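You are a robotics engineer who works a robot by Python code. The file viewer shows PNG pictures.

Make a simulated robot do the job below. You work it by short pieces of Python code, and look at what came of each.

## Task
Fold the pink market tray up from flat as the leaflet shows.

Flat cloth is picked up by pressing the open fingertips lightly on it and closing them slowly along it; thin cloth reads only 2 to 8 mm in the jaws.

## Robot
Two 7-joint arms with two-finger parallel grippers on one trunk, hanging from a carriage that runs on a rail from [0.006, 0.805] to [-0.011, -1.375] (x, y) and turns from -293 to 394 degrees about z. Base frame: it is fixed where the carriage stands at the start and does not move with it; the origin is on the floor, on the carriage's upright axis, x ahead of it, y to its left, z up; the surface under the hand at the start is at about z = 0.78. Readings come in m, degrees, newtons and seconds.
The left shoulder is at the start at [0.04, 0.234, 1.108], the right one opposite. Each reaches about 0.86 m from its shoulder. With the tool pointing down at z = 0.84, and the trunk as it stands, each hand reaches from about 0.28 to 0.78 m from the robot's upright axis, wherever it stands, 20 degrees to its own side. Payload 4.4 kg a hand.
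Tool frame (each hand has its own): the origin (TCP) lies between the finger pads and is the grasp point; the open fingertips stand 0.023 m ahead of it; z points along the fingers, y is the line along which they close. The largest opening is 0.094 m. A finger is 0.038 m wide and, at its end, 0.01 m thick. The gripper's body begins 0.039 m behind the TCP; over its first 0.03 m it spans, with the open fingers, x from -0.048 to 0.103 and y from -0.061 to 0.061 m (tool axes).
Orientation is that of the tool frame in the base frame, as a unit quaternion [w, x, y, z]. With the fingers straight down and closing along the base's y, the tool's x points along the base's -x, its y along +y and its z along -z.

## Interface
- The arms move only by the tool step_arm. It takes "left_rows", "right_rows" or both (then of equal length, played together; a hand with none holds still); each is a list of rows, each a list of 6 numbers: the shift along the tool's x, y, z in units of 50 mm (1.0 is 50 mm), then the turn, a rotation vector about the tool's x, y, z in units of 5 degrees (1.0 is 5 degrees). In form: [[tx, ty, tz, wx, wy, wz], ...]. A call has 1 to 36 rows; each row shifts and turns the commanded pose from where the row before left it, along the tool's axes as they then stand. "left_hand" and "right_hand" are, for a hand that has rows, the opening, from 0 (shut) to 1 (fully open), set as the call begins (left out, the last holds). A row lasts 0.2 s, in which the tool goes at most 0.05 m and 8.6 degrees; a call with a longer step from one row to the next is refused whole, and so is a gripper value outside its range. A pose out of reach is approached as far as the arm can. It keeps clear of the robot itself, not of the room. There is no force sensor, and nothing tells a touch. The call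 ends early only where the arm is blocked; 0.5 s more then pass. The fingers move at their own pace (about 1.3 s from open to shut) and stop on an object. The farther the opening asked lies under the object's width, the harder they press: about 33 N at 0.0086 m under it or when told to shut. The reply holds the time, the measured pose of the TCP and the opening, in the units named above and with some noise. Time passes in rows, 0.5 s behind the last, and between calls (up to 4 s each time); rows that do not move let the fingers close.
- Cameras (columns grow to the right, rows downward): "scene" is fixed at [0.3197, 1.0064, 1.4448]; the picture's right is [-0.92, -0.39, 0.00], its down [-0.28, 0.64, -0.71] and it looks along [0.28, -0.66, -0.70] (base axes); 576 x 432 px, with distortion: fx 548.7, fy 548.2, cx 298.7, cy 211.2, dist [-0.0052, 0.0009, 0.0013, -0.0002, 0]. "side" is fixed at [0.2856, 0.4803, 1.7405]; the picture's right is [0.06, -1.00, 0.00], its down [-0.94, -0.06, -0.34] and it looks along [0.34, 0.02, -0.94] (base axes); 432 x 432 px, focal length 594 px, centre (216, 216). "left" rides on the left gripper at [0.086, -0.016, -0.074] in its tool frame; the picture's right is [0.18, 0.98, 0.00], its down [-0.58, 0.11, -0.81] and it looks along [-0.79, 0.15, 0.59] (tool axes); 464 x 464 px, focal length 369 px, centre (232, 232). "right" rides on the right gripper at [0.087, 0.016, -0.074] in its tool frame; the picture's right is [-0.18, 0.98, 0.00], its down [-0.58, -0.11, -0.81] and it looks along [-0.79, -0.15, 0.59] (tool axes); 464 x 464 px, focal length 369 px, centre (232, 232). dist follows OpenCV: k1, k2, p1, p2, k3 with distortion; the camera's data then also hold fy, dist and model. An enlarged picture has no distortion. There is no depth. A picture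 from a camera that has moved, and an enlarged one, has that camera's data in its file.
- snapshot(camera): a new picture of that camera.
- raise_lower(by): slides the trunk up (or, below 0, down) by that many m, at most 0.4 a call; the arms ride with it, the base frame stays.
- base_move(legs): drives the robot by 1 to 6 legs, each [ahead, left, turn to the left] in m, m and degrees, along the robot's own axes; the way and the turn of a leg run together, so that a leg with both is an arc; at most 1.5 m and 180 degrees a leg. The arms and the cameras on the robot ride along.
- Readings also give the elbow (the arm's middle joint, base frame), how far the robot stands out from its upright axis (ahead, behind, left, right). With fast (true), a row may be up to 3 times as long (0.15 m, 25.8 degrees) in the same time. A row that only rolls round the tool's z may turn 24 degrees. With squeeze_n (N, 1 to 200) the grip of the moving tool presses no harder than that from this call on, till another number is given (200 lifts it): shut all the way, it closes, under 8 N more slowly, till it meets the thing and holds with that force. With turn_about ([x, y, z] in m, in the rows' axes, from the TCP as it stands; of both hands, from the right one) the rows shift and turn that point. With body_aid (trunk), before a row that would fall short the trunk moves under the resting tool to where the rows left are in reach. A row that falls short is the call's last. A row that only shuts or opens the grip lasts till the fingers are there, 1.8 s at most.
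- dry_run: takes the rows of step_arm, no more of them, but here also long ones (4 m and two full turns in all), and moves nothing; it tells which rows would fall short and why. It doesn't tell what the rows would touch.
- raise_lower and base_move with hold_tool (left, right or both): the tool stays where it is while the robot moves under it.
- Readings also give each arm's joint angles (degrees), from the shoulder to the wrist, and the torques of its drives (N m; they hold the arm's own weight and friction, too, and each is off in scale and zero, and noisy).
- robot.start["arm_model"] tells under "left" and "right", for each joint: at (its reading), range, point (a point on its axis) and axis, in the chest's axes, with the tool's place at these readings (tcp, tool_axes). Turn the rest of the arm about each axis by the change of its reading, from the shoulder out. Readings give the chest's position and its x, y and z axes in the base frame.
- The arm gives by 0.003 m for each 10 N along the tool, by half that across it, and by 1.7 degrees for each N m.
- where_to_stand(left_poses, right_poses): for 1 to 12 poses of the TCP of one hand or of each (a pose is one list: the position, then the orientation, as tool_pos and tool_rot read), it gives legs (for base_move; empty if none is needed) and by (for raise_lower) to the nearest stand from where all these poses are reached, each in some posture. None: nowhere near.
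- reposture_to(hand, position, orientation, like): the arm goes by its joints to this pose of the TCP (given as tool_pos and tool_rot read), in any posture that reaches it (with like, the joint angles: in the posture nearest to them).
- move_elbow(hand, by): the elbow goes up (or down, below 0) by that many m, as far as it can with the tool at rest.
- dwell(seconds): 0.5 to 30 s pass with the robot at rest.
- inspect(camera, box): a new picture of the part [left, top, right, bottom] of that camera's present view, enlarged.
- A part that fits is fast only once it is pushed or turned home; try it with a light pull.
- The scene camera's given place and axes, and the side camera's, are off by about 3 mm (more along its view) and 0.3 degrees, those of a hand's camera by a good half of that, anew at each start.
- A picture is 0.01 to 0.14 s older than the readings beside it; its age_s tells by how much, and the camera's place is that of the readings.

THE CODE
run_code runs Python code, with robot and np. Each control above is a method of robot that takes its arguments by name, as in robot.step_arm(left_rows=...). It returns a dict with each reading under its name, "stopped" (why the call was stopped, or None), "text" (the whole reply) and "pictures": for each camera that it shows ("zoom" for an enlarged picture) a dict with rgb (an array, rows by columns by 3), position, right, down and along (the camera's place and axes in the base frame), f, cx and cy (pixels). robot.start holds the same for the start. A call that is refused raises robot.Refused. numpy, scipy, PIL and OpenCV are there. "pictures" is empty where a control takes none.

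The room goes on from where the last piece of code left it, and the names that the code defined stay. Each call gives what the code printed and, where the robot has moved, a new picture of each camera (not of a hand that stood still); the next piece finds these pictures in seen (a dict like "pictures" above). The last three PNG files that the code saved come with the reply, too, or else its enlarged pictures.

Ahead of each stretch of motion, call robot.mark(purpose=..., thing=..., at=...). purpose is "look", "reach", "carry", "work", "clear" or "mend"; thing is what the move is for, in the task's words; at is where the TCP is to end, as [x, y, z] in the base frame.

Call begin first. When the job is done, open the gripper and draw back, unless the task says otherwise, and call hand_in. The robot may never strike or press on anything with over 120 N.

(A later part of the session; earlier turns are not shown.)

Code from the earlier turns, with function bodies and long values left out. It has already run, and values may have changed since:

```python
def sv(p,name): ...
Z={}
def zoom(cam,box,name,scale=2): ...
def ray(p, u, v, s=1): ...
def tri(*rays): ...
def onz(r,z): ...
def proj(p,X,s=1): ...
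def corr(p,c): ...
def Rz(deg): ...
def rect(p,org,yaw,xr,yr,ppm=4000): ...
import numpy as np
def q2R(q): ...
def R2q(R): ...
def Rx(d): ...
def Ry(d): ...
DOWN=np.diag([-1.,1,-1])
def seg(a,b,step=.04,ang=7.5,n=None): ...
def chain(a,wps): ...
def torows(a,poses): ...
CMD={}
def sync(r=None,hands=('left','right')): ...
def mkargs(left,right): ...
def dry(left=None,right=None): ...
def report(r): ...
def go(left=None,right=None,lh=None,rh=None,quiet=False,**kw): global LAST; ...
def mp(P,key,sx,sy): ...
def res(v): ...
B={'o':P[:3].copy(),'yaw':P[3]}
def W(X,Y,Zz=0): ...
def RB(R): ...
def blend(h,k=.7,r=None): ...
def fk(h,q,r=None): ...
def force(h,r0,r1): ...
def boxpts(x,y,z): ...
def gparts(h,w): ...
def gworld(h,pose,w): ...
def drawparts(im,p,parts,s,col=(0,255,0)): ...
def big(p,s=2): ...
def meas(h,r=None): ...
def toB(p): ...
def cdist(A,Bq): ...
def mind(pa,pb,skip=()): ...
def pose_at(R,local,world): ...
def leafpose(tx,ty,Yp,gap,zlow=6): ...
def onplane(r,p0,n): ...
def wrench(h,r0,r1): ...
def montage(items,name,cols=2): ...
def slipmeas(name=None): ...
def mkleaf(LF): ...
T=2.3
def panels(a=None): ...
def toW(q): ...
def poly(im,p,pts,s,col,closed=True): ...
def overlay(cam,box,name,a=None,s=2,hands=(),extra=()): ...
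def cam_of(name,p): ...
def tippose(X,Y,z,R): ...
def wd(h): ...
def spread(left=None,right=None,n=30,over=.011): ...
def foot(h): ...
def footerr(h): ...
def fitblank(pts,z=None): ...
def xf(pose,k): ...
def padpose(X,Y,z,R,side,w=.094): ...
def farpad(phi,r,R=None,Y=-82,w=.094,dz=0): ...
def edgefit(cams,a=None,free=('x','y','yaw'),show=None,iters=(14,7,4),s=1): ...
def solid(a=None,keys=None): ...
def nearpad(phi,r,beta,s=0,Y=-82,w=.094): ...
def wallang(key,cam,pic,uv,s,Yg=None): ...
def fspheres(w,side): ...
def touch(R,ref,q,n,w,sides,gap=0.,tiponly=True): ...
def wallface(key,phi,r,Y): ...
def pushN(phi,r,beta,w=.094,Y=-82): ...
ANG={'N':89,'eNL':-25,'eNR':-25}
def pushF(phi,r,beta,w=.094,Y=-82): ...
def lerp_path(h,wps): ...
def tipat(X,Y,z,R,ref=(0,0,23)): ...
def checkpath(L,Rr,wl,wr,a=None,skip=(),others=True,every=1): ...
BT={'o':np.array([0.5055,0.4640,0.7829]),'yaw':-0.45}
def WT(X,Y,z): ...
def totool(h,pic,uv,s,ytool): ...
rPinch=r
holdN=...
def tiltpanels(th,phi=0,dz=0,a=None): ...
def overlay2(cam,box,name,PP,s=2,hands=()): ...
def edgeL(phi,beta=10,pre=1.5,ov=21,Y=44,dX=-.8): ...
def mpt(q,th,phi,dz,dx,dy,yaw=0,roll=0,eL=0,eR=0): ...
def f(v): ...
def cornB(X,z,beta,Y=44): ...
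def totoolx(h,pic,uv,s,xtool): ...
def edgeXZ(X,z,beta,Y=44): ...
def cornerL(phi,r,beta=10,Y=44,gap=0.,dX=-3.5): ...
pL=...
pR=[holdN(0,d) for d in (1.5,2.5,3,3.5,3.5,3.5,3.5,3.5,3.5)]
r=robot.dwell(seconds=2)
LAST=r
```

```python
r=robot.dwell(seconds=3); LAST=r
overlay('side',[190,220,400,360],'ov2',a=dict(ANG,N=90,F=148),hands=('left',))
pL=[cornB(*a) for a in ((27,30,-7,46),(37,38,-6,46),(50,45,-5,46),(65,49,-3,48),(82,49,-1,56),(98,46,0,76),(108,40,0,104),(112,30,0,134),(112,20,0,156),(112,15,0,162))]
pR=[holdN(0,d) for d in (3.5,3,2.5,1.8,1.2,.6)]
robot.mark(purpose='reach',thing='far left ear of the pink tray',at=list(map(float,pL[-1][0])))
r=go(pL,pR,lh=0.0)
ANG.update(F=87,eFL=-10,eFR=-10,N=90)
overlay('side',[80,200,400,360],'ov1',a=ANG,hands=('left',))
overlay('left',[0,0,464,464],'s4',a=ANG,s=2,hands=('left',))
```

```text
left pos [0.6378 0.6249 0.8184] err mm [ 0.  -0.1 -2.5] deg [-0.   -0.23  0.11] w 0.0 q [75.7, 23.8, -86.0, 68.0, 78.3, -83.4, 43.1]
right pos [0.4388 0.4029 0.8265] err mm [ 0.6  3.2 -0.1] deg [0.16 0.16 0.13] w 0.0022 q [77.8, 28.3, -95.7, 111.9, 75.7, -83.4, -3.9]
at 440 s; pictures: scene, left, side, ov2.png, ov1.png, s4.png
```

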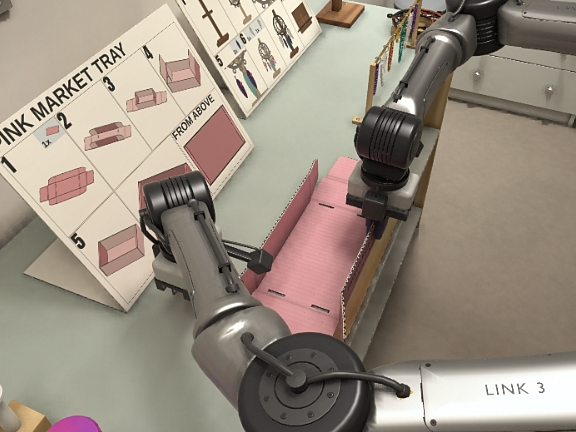

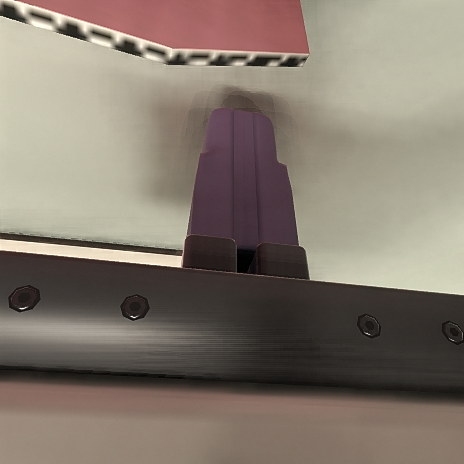

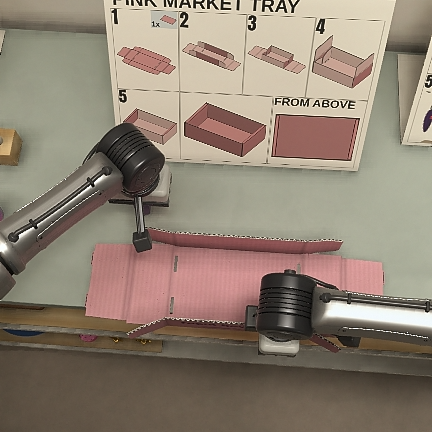

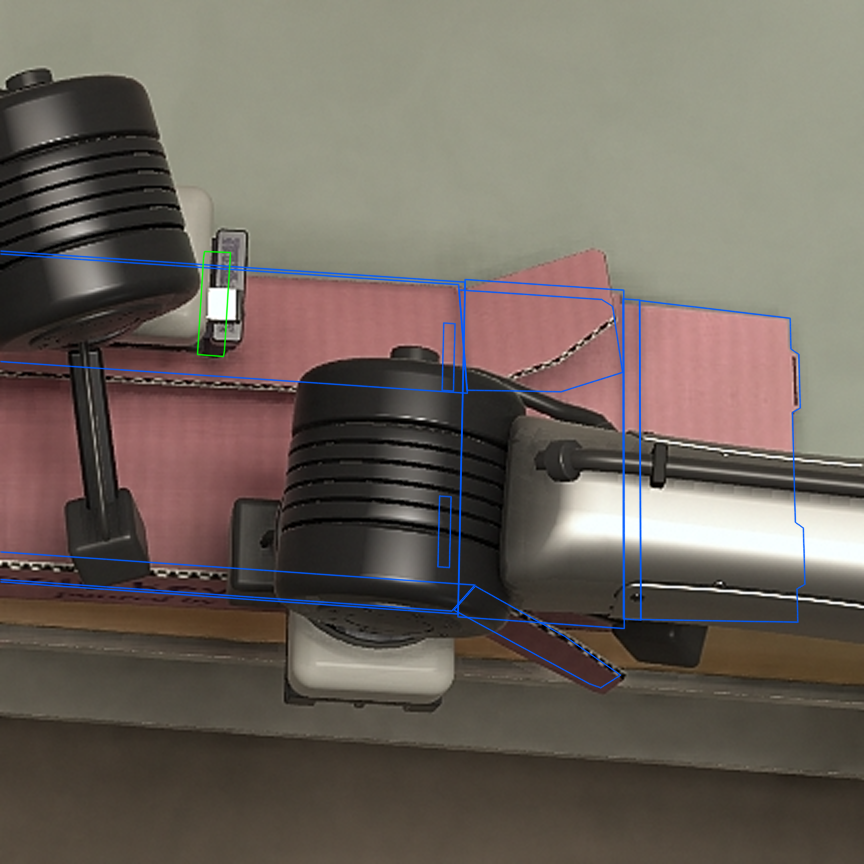

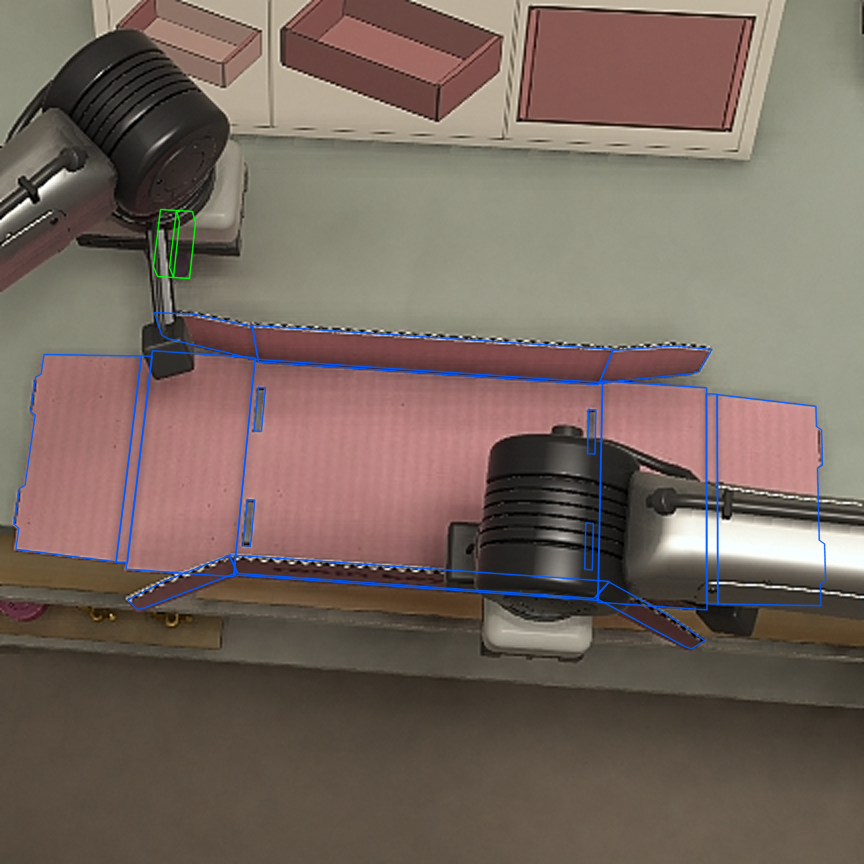

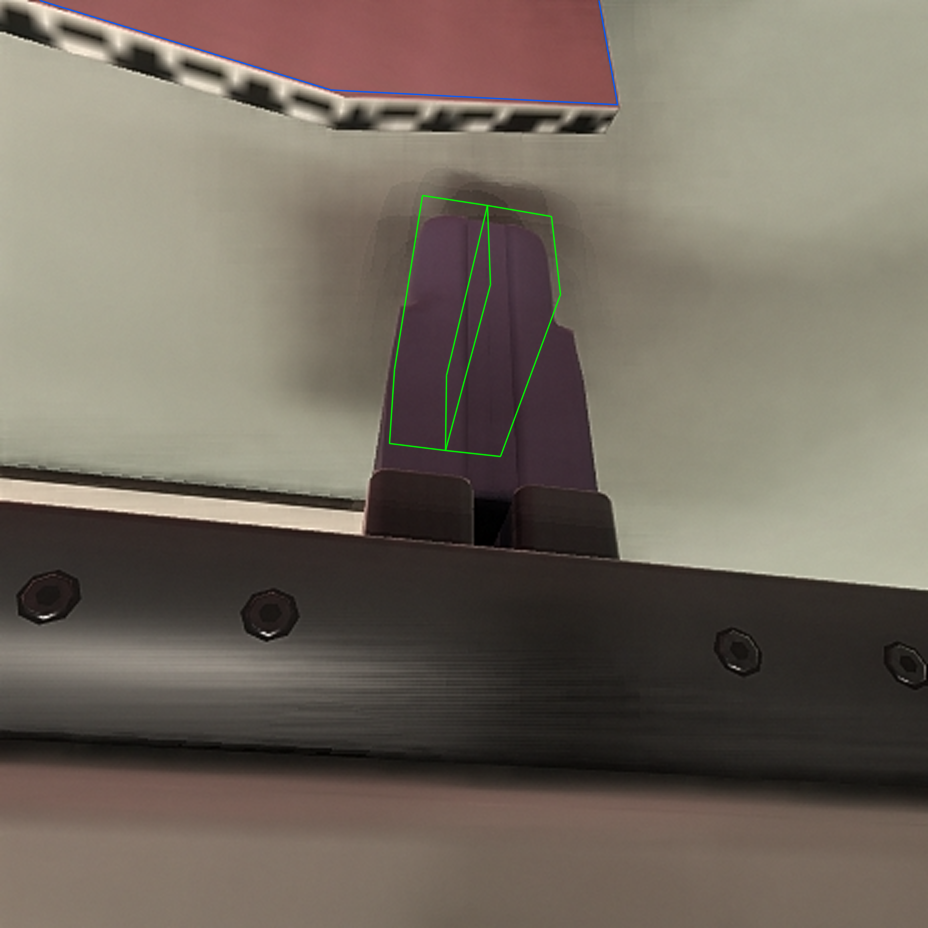

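```python
def earpose(sx,sy,e,r=49,z=16,k=.42,base=None,lean=0.):
    a=np.radians(e); d=np.array([-sx*np.sin(a),sy*np.cos(a),0]); n=np.array([sx*np.cos(a),sy*np.sin(a),0])
    c=np.array([sx*(66.8+lean),sy*105.4,z])+r*d+n*T/2
    psi=sx*sy*k*max(e,0) if e>=0 else sx*sy*e
    cen=c-Rz(psi)@np.array([-sx*18.5,-sy*13,0])
    R=RB(Rz(psi)@(DOWN if base is None else base))
    return (toW(cen)-R[:,2]*.023,R)
blend('left',.5)
pL=chain(CMD['left'],[(*earpose(1,1,-12,lean=2,k=0),dict(n=2))])
pL[-1]=(pL[-1][0],RB(DOWN)); pL[0]=(pL[0][0],RB(DOWN))
pL+=[earpose(1,1,e,lean=l) for e,l in ((3,1),(16,0),(30,0),(44,0),(58,0),(72,0),(86,0),(100,1),(113,2),(125,3),(135,4),(142,4))]
checkpath(pL,None,0,.0023,skip=('eFL','oL','base','rL','iL'),every=2)
r=dry(pL,None)
if 'every row' in r['text']:
    robot.mark(purpose='work',thing='far left ear of the pink tray: fold in',at=list(map(float,pL[-1][0])))
    r=go(pL,None)
    overlay('side',[100,200,300,360],'ov1',a=dict(ANG,eFL=142),hands=('left',))
    overlay('left',[0,0,464,464],'s4',a=dict(ANG,eFL=142),s=2,hands=('left',))
```

```text
0 LR (np.float64(151.9), 'cam', 'box') L-blank (np.float64(27.6), 'low', 'F') R-blank (np.float64(0.0), 'tipp', 'N') L-obs (np.float64(82.8), 'leaf') R-obs (np.float64(196.2), 'rack')
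2 LR (np.float64(147.5), 'cam', 'box') L-blank (np.float64(23.7), 'low', 'F') R-blank (np.float64(0.0), 'tipp', 'N') L-obs (np.float64(114.1), 'leaf') R-obs (np.float64(196.2), 'rack')
4 LR (np.float64(122.6), 'cam', 'box') L-blank (np.float64(22.7), 'low', 'F') R-blank (np.float64(0.0), 'tipp', 'N') L-obs (np.float64(137.0), 'leaf') R-obs (np.float64(196.2), 'rack')
6 LR (np.float64(90.2), 'cam', 'box') L-blank (np.float64(19.4), 'low', 'F') R-blank (np.float64(0.0), 'tipp', 'N') L-obs (np.float64(154.7), 'leaf') R-obs (np.float64(196.2), 'rack')
8 LR (np.float64(54.0), 'cam', 'box') L-blank (np.float64(16.6), 'low', 'F') R-blank (np.float64(0.0), 'tipp', 'N') L-obs (np.float64(164.0), 'leaf') R-obs (np.float64(196.2), 'rack')
10 LR (np.float64(29.7), 'cam', 'box') L-blank (np.float64(16.5), 'low', 'F') R-blank (np.float64(0.0), 'tipp', 'N') L-obs (np.float64(160.5), 'leaf') R-obs (np.float64(196.2), 'rack')
12 LR (np.float64(26.4), 'cam', 'box') L-blank (np.float64(10.7), 'finm', 'F') R-blank (np.float64(0.0), 'tipp', 'N') L-obs (np.float64(152.0), 'leaf') R-obs (np.float64(196.2), 'rack')
every row is in reach
left pos [0.5429 0.5518 0.8234] err mm [-1.2 -1.9  1.5] deg [-0.01  0.26 -0.27] w 0.0 q [70.9, 24.8, -82.6, 90.4, 72.9, -89.4, 122.7]
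right pos [0.4389 0.4027 0.8265] err mm [ 0.7  3.  -0.1] deg [ 0.08  0.08 -0.04] w 0.0022 q [77.7, 28.3, -95.8, 111.8, 75.6, -83.3, -3.8]
at 443 s; pictures: scene, left, side, ov1.png, s4.png
```

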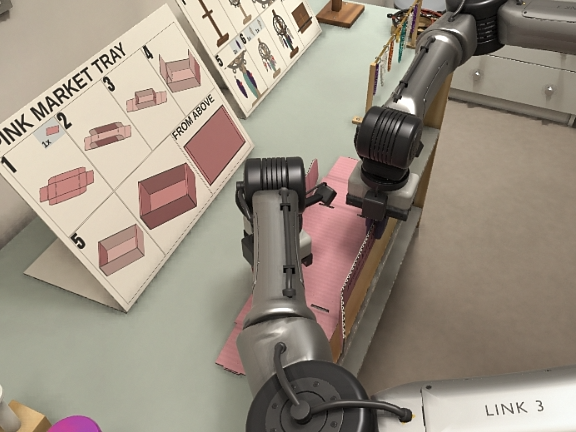

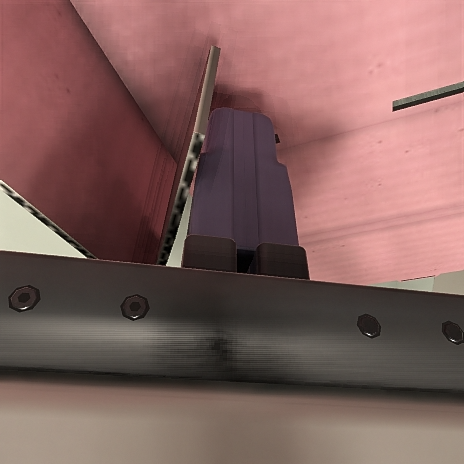

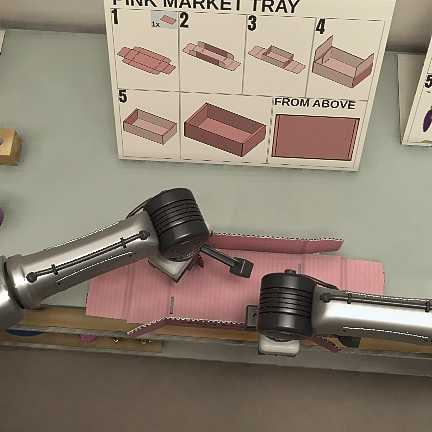

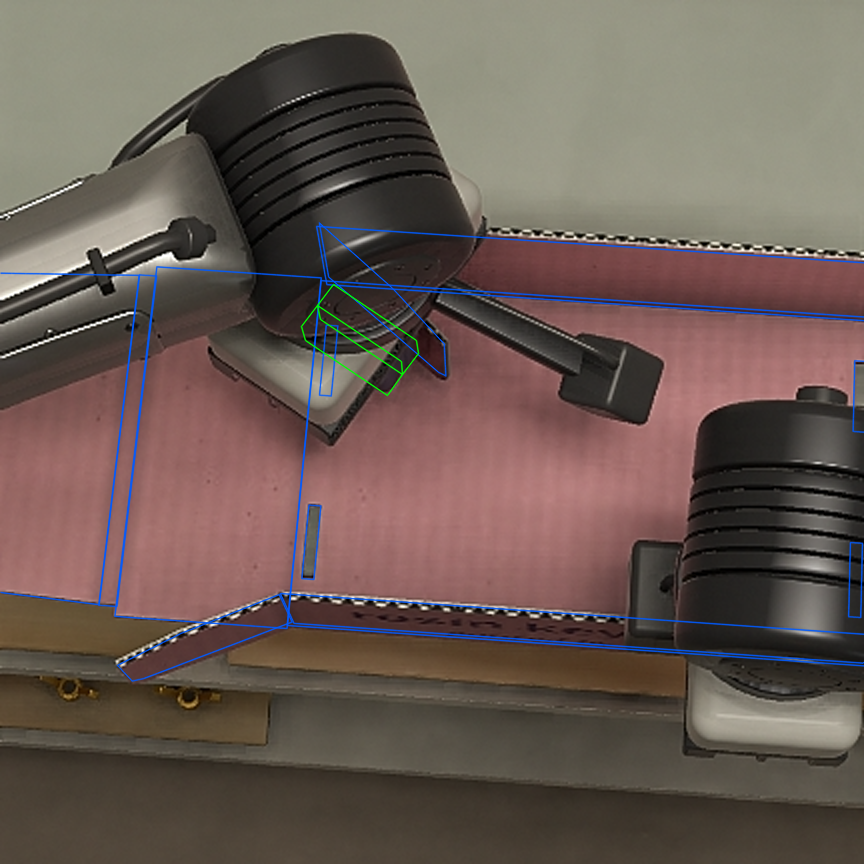

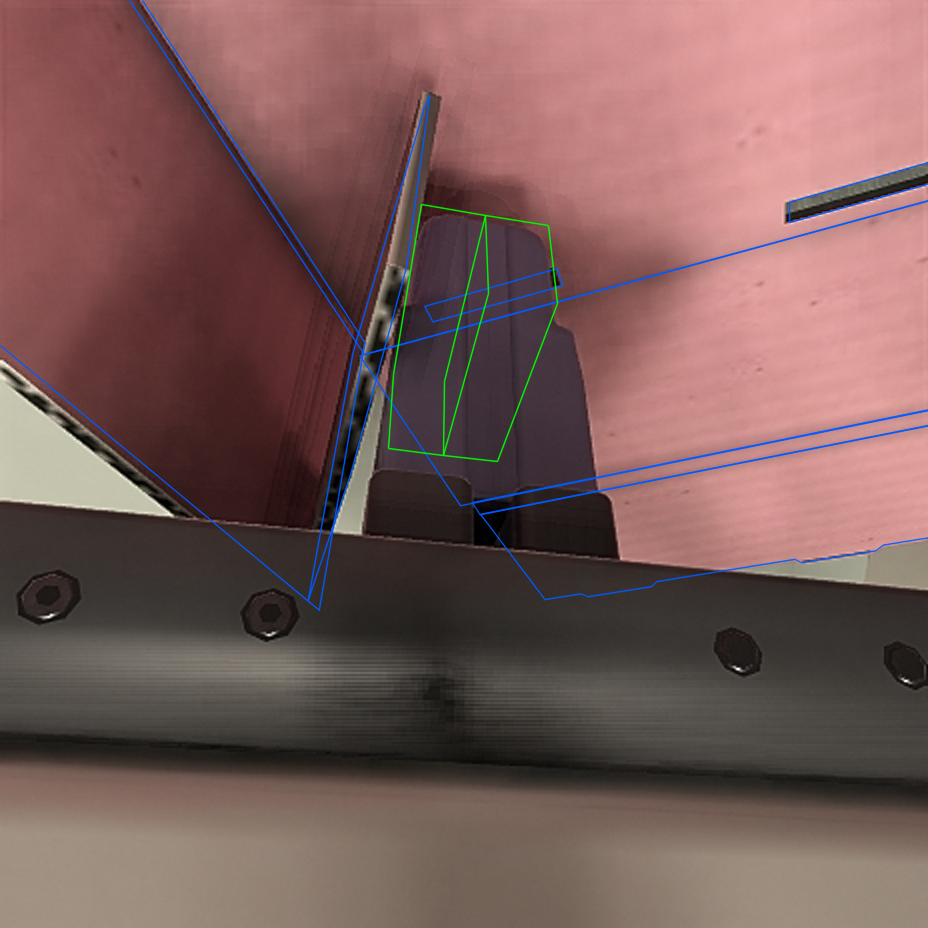

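```python
r=robot.dwell(seconds=3); LAST=r
def stick(X,Y,psi,z=16,base=None):
    R=RB(Rz(psi)@(DOWN if base is None else base)); return (W(X,Y,z)-R[:,2]*.023,R)
back=[earpose(1,1,e,lean=l) for e,l in ((128,3),(110,2),(92,1),(76,0))]
print(toB(back[-1][0]))
st=earpose(-1,1,-38,r=50); print(toB(st[0]))
pL=back+[stick(10,160,25),stick(-18,180,19),stick(-52,192,15),stick(-86,192,14),stick(-114,180,14),stick(-128,160,14),stick(-128,148,14)]
checkpath(pL[4:],None,0,.0023,a=dict(ANG,eFL=75),skip=('oL','base','rL','iL'))
r=dry(pL,None)
if 'every row' in r['text']:
    robot.mark(purpose='reach',thing='near left ear of the pink tray',at=list(map(float,pL[-1][0])))
    r=go(pL,None)
    overlay('side',[100,200,300,360],'ov1',a=dict(ANG,eFL=83),hands=('left',))
    overlay('scene',[180,180,420,400],'ov2',a=dict(ANG,eFL=83),hands=('left',))
```

```text
[ 28.3627 139.1858  39.    ]
[-121.0711  142.9469   39.    ]
0 LR (np.float64(97.4), 'cam', 'box') L-blank (np.float64(19.8), 'finm', 'eFL') R-blank (np.float64(0.0), 'tipp', 'N') L-obs (np.float64(178.2), 'leaf') R-obs (np.float64(196.4), 'rack')
1 LR (np.float64(129.0), 'cam', 'box') L-blank (np.float64(35.7), 'low', 'eFL') R-blank (np.float64(0.0), 'tipp', 'N') L-obs (np.float64(185.0), 'bottle') R-obs (np.float64(196.4), 'rack')
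2 LR (np.float64(141.1), 'wrist', 'wrist') L-blank (np.float64(26.3), 'low', 'eNL') R-blank (np.float64(0.0), 'tipp', 'N') L-obs (np.float64(188.3), 'bottle') R-obs (np.float64(196.4), 'rack')
3 LR (np.float64(138.3), 'wrist', 'wrist') L-blank (np.float64(14.0), 'finm', 'eNL') R-blank (np.float64(0.0), 'tipp', 'N') L-obs (np.float64(206.8), 'bottle') R-obs (np.float64(196.4), 'rack')
4 LR (np.float64(130.6), 'wrist', 'wrist') L-blank (np.float64(9.1), 'finm', 'eNL') R-blank (np.float64(0.0), 'tipp', 'N') L-obs (np.float64(233.6), 'bottle') R-obs (np.float64(196.4), 'rack')
5 LR (np.float64(116.4), 'wrist', 'wrist') L-blank (np.float64(14.3), 'finm', 'eNL') R-blank (np.float64(0.0), 'tipp', 'N') L-obs (np.float64(257.9), 'bottle') R-obs (np.float64(196.4), 'rack')
6 LR (np.float64(105.3), 'wrist', 'wrist') L-blank (np.float64(17.2), 'finp', 'eNL') R-blank (np.float64(0.0), 'tipp', 'N') L-obs (np.float64(267.2), 'bottle') R-obs (np.float64(196.4), 'rack')
every row is in reach
left pos [0.3773 0.6142 0.8228] err mm [-1.4  1.2  0.9] deg [ 0.13 -0.1  -0.11] w 0.0 q [68.3, 42.8, -88.5, 127.2, 69.2, -89.2, 96.9]
right pos [0.4387 0.4029 0.8264] err mm [ 0.5  3.2 -0.2] deg [0.08 0.08 0.13] w 0.0022 q [77.7, 28.3, -95.8, 111.8, 75.7, -83.3, -3.9]
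at 448 s; pictures: scene, left, side, ov1.png, ov2.png
```

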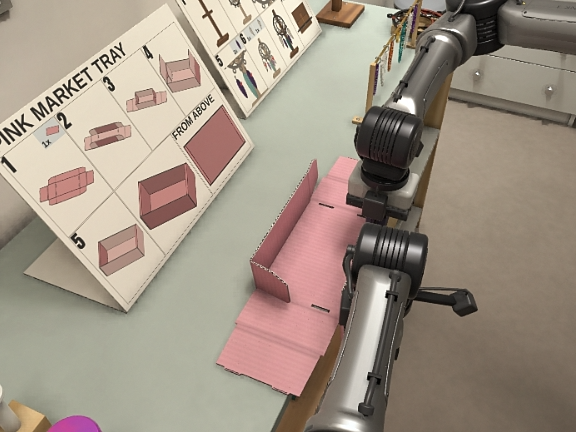

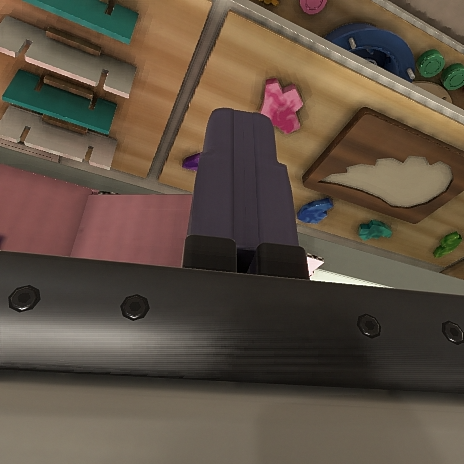

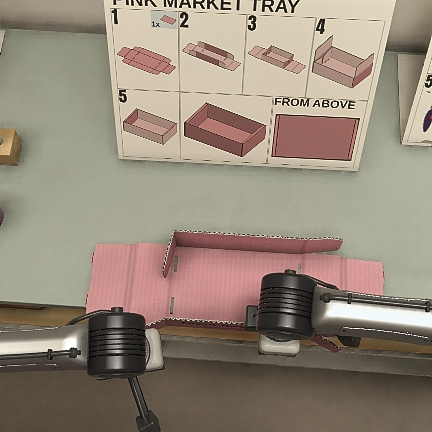

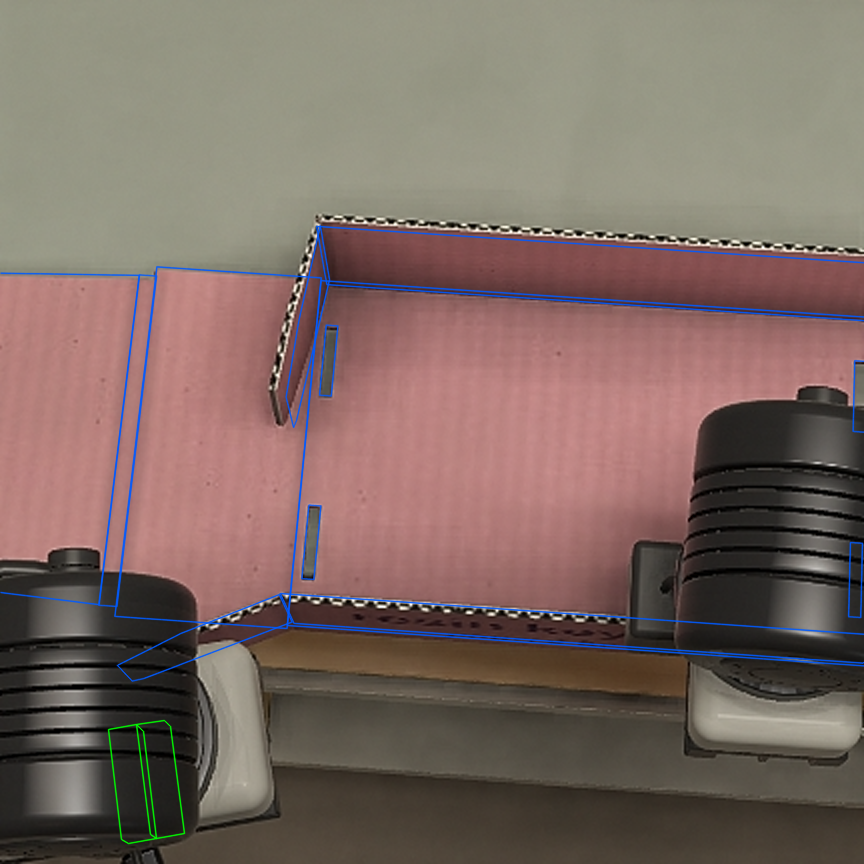

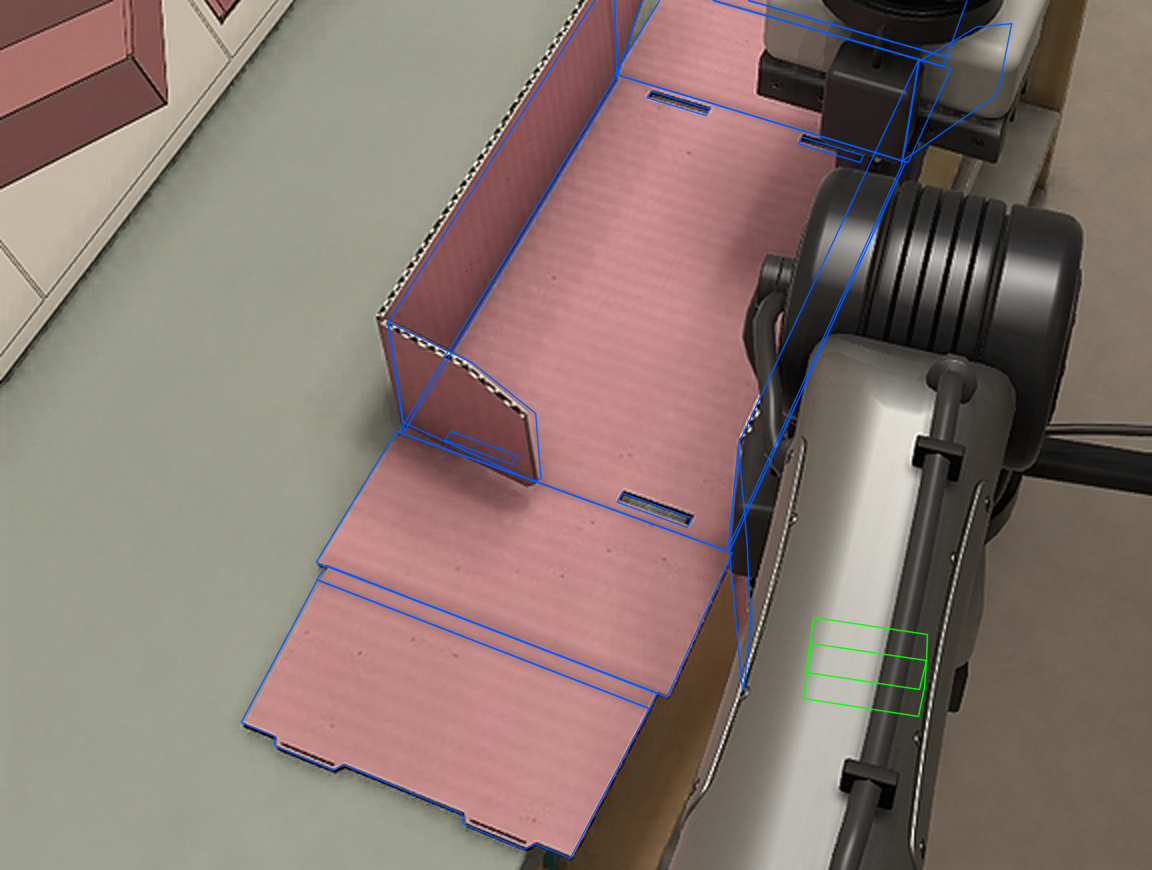

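```python
def earpose(sx,sy,e,r=49,z=16,k=.42,base=None,lean=0.):
    a=np.radians(e); d=np.array([-sx*np.sin(a),sy*np.cos(a),0]); n=np.array([sx*np.cos(a),sy*np.sin(a),0])
    c=np.array([sx*(66.8+lean),sy*105.4,z])+r*d+n*T/2
    psi=sx*sy*k*e
    cen=c-Rz(psi)@np.array([-sx*18.5,-sy*13,0])
    R=RB(Rz(psi)@(DOWN if base is None else base))
    return (toW(cen)-R[:,2]*.023,R)
ANG.update(eFL=79,F=85)
pL=[earpose(-1,1,e,r=r_) for e,r_ in ((-26,44),(-12,46),(3,48),(18,49),(33,49),(48,49),(63,49),(78,49),(93,49),(107,49),(120,49),(132,49),(142,49),(149,49))]
checkpath(pL,None,0,.0023,skip=('eNL','oL','base','rL','iL'),every=2)
r=dry(pL,None)
if 'every row' in r['text']:
    robot.mark(purpose='work',thing='near left ear of the pink tray: fold in',at=list(map(float,pL[-1][0])))
    r=go(pL,None)
    overlay('side',[100,200,300,360],'ov1',a=dict(ANG,eNL=148),hands=('left',))
    overlay('left',[0,0,464,464],'s4',a=dict(ANG,eNL=148),s=2,hands=('left',))
```

```text
0 LR (np.float64(103.7), 'wrist', 'wrist') L-blank (np.float64(19.9), 'low', 'N') R-blank (np.float64(0.0), 'tipp', 'N') L-obs (np.float64(250.3), 'bottle') R-obs (np.float64(196.3), 'rack')
2 LR (np.float64(112.7), 'wrist', 'wrist') L-blank (np.float64(22.9), 'low', 'N') R-blank (np.float64(0.0), 'tipp', 'N') L-obs (np.float64(228.3), 'bottle') R-obs (np.float64(196.3), 'rack')
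4 LR (np.float64(110.3), 'wrist', 'wrist') L-blank (np.float64(21.9), 'low', 'N') R-blank (np.float64(0.0), 'tipp', 'N') L-obs (np.float64(216.6), 'bottle') R-obs (np.float64(196.3), 'rack')
6 LR (np.float64(99.2), 'wrist', 'wrist') L-blank (np.float64(18.1), 'low', 'N') R-blank (np.float64(0.0), 'tipp', 'N') L-obs (np.float64(218.4), 'leaf') R-obs (np.float64(196.3), 'rack')
8 LR (np.float64(81.3), 'wrist', 'wrist') L-blank (np.float64(11.2), 'tipp', 'eFL') R-blank (np.float64(0.0), 'tipp', 'N') L-obs (np.float64(207.5), 'leaf') R-obs (np.float64(196.3), 'rack')
10 LR (np.float64(58.8), 'wrist', 'wrist') L-blank (np.float64(16.5), 'low', 'N') R-blank (np.float64(0.0), 'tipp', 'N') L-obs (np.float64(206.9), 'leaf') R-obs (np.float64(196.3), 'rack')
12 LR (np.float64(40.4), 'wrist', 'wrist') L-blank (np.float64(10.1), 'finm', 'N') R-blank (np.float64(0.0), 'tipp', 'N') L-obs (np.float64(214.2), 'leaf') R-obs (np.float64(196.3), 'rack')
every row is in reach
left pos [0.4676 0.5505 0.8219] err mm [-1.  -0.2 -0. ] deg [ 0.26 -0.02 -0.06] w 0.0 q [76.3, 29.4, -93.6, 106.7, 75.4, -83.7, 14.6]
right pos [0.4387 0.4029 0.8266] err mm [0.5 3.2 0. ] deg [0.08 0.08 0.29] w 0.0022 q [77.7, 28.3, -95.8, 111.9, 75.6, -83.3, -4.0]
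at 452 s; pictures: scene, left, side, ov1.png, s4.png
```

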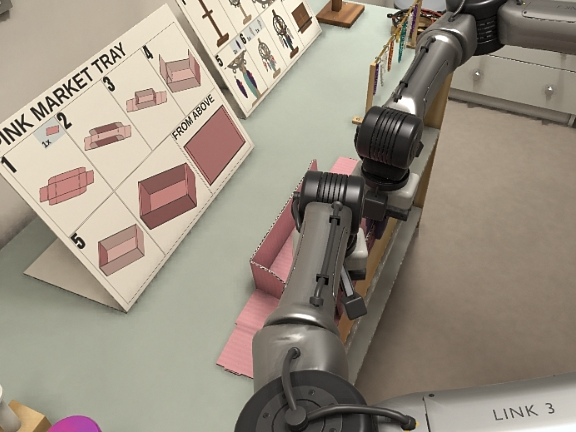

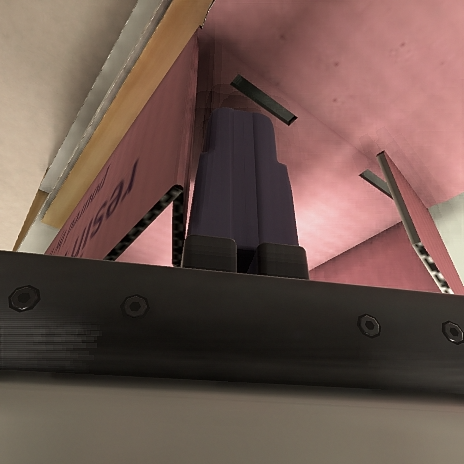

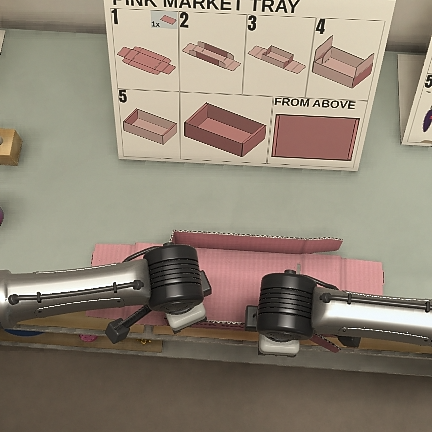

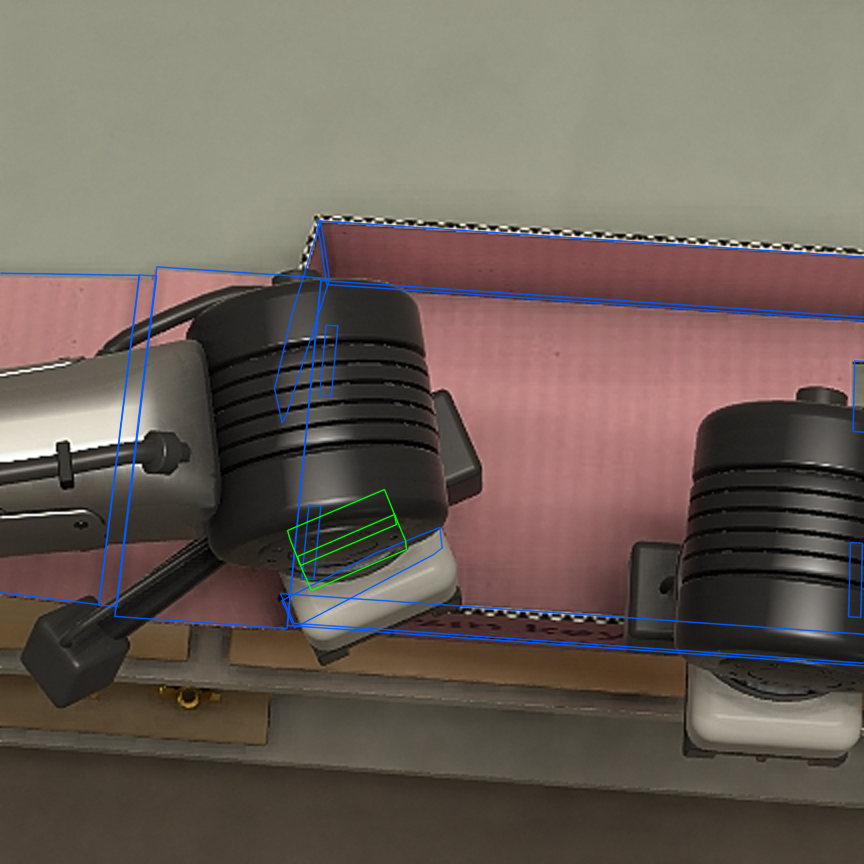

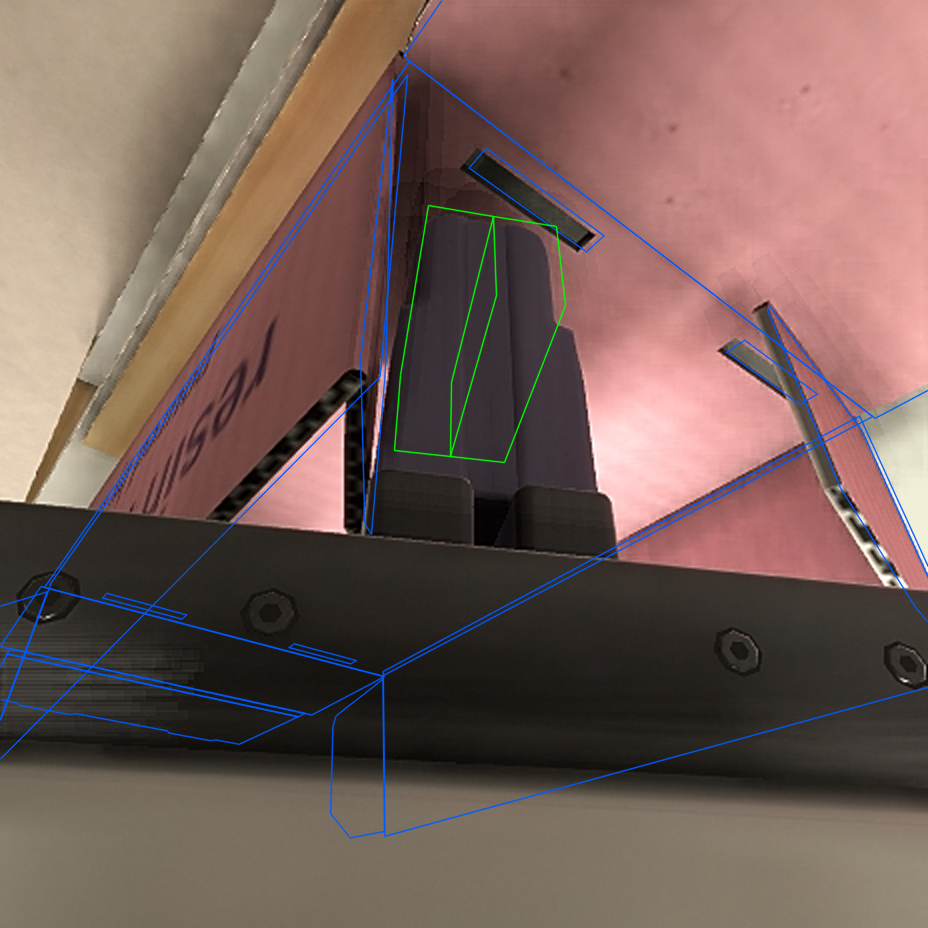

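```python
r=robot.dwell(seconds=3); LAST=r
back=[earpose(-1,1,e) for e in (136,120,103,88,76)]
c=toB(back[-1][0]); print(c)
BT['o']=BT['o']+np.array([-.006,0,0])
pR=[CMD['right']]*6+chain(CMD['right'],[(*holdN(0,.3),dict(n=2))])
pL=back+[stick(c[0]+2,c[1]+3,-28,z=42),stick(c[0]+6,c[1]-4,-22,z=72),stick(-10,105,-15,z=78),stick(-3,72,-8,z=76),stick(1,50,-2,z=70),stick(2,46,0,z=45),stick(2,46,0,z=22),stick(2,46,0,z=7)]
checkpath(pL[5:],pR[5:],.084,.0023,a=dict(ANG,eNL=86),skip=('oL','base','rL','iL'))
robot.mark(purpose='clear',thing='near left ear of the pink tray',at=list(map(float,pL[4][0])))
r=go(pL[:6],None)
robot.mark(purpose='reach',thing='floor of the pink tray (to hold it down)',at=list(map(float,pL[-1][0])))
r=go(pL[6:],pR[6:],lh=.084/.094)
B['o']=BT['o'].copy()
ANG['eNL']=86
overlay('side',[80,200,400,360],'ov1',a=ANG,hands=('left',))
overlay('scene',[180,180,420,400],'ov2',a=ANG,hands=('left',))
```

```text
[-28.3627 139.1858  39.    ]
0 LR (np.float64(99.4), 'wrist', 'wrist') L-blank (np.float64(0.0), 'tipm', 'N') R-blank (np.float64(0.0), 'tipp', 'N') L-obs (np.float64(205.7), 'leaf') R-obs (np.float64(194.0), 'rack')
1 LR (np.float64(96.0), 'finm', 'box') L-blank (np.float64(12.1), 'tipm', 'N') R-blank (np.float64(0.0), 'tipm', 'N') L-obs (np.float64(213.5), 'leaf') R-obs (np.float64(195.3), 'rack')
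2 LR (np.float64(72.8), 'rail', 'box') L-blank (np.float64(29.0), 'tipm', 'N') R-blank (np.float64(0.0), 'tipm', 'N') L-obs (np.float64(209.3), 'leaf') R-obs (np.float64(196.7), 'rack')
3 LR (np.float64(42.8), 'finm', 'box') L-blank (np.float64(20.2), 'tipp', 'eFL') R-blank (np.float64(0.0), 'tipm', 'N') L-obs (np.float64(207.9), 'leaf') R-obs (np.float64(196.7), 'rack')
4 LR (np.float64(33.5), 'finm', 'grey') L-blank (np.float64(18.5), 'tipp', 'eNL') R-blank (np.float64(0.0), 'tipm', 'N') L-obs (np.float64(207.4), 'leaf') R-obs (np.float64(196.7), 'rack')
5 LR (np.float64(29.9), 'finm', 'grey') L-blank (np.float64(9.7), 'tipp', 'eNL') R-blank (np.float64(0.0), 'tipm', 'N') L-obs (np.float64(201.6), 'leaf') R-obs (np.float64(196.7), 'rack')
6 LR (np.float64(22.4), 'wrist', 'wrist') L-blank (np.float64(5.7), 'finp', 'eNL') R-blank (np.float64(0.0), 'tipm', 'N') L-obs (np.float64(193.1), 'leaf') R-obs (np.float64(196.7), 'rack')
7 LR (np.float64(25.8), 'wrist', 'wrist') L-blank (np.float64(5.7), 'finp', 'eNL') R-blank (np.float64(0.0), 'tipm', 'N') L-obs (np.float64(186.3), 'leaf') R-obs (np.float64(196.7), 'rack')
left pos [0.4797 0.6048 0.8464] err mm [-0.6 -1.6 -1.5] deg [0.   0.   0.07] w 0.0 q [76.1, 37.1, -89.4, 108.8, 77.0, -86.2, 42.6]
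right pos [0.4388 0.4028 0.8263] err mm [ 0.6  3.1 -0.3] deg [0.08 0.08 0.13] w 0.0022 q [77.5, 28.3, -95.9, 111.7, 75.5, -83.2, -3.9]
left pos [0.5084 0.5081 0.8112] err mm [ 0.5 -1.9 -1.7] deg [ 0.12  0.23 -0.12] w 0.0837 q [73.0, 21.1, -89.3, 94.0, 73.9, -85.9, 71.9]
right pos [0.4325 0.4019 0.8269] err mm [0.3 2.2 0.6] deg [0.08 0.08 0.13] w 0.0022 q [77.6, 28.5, -95.8, 112.9, 75.4, -83.5, -3.0]
at 458 s; pictures: scene, right, left, side, ov1.png, ov2.png
```

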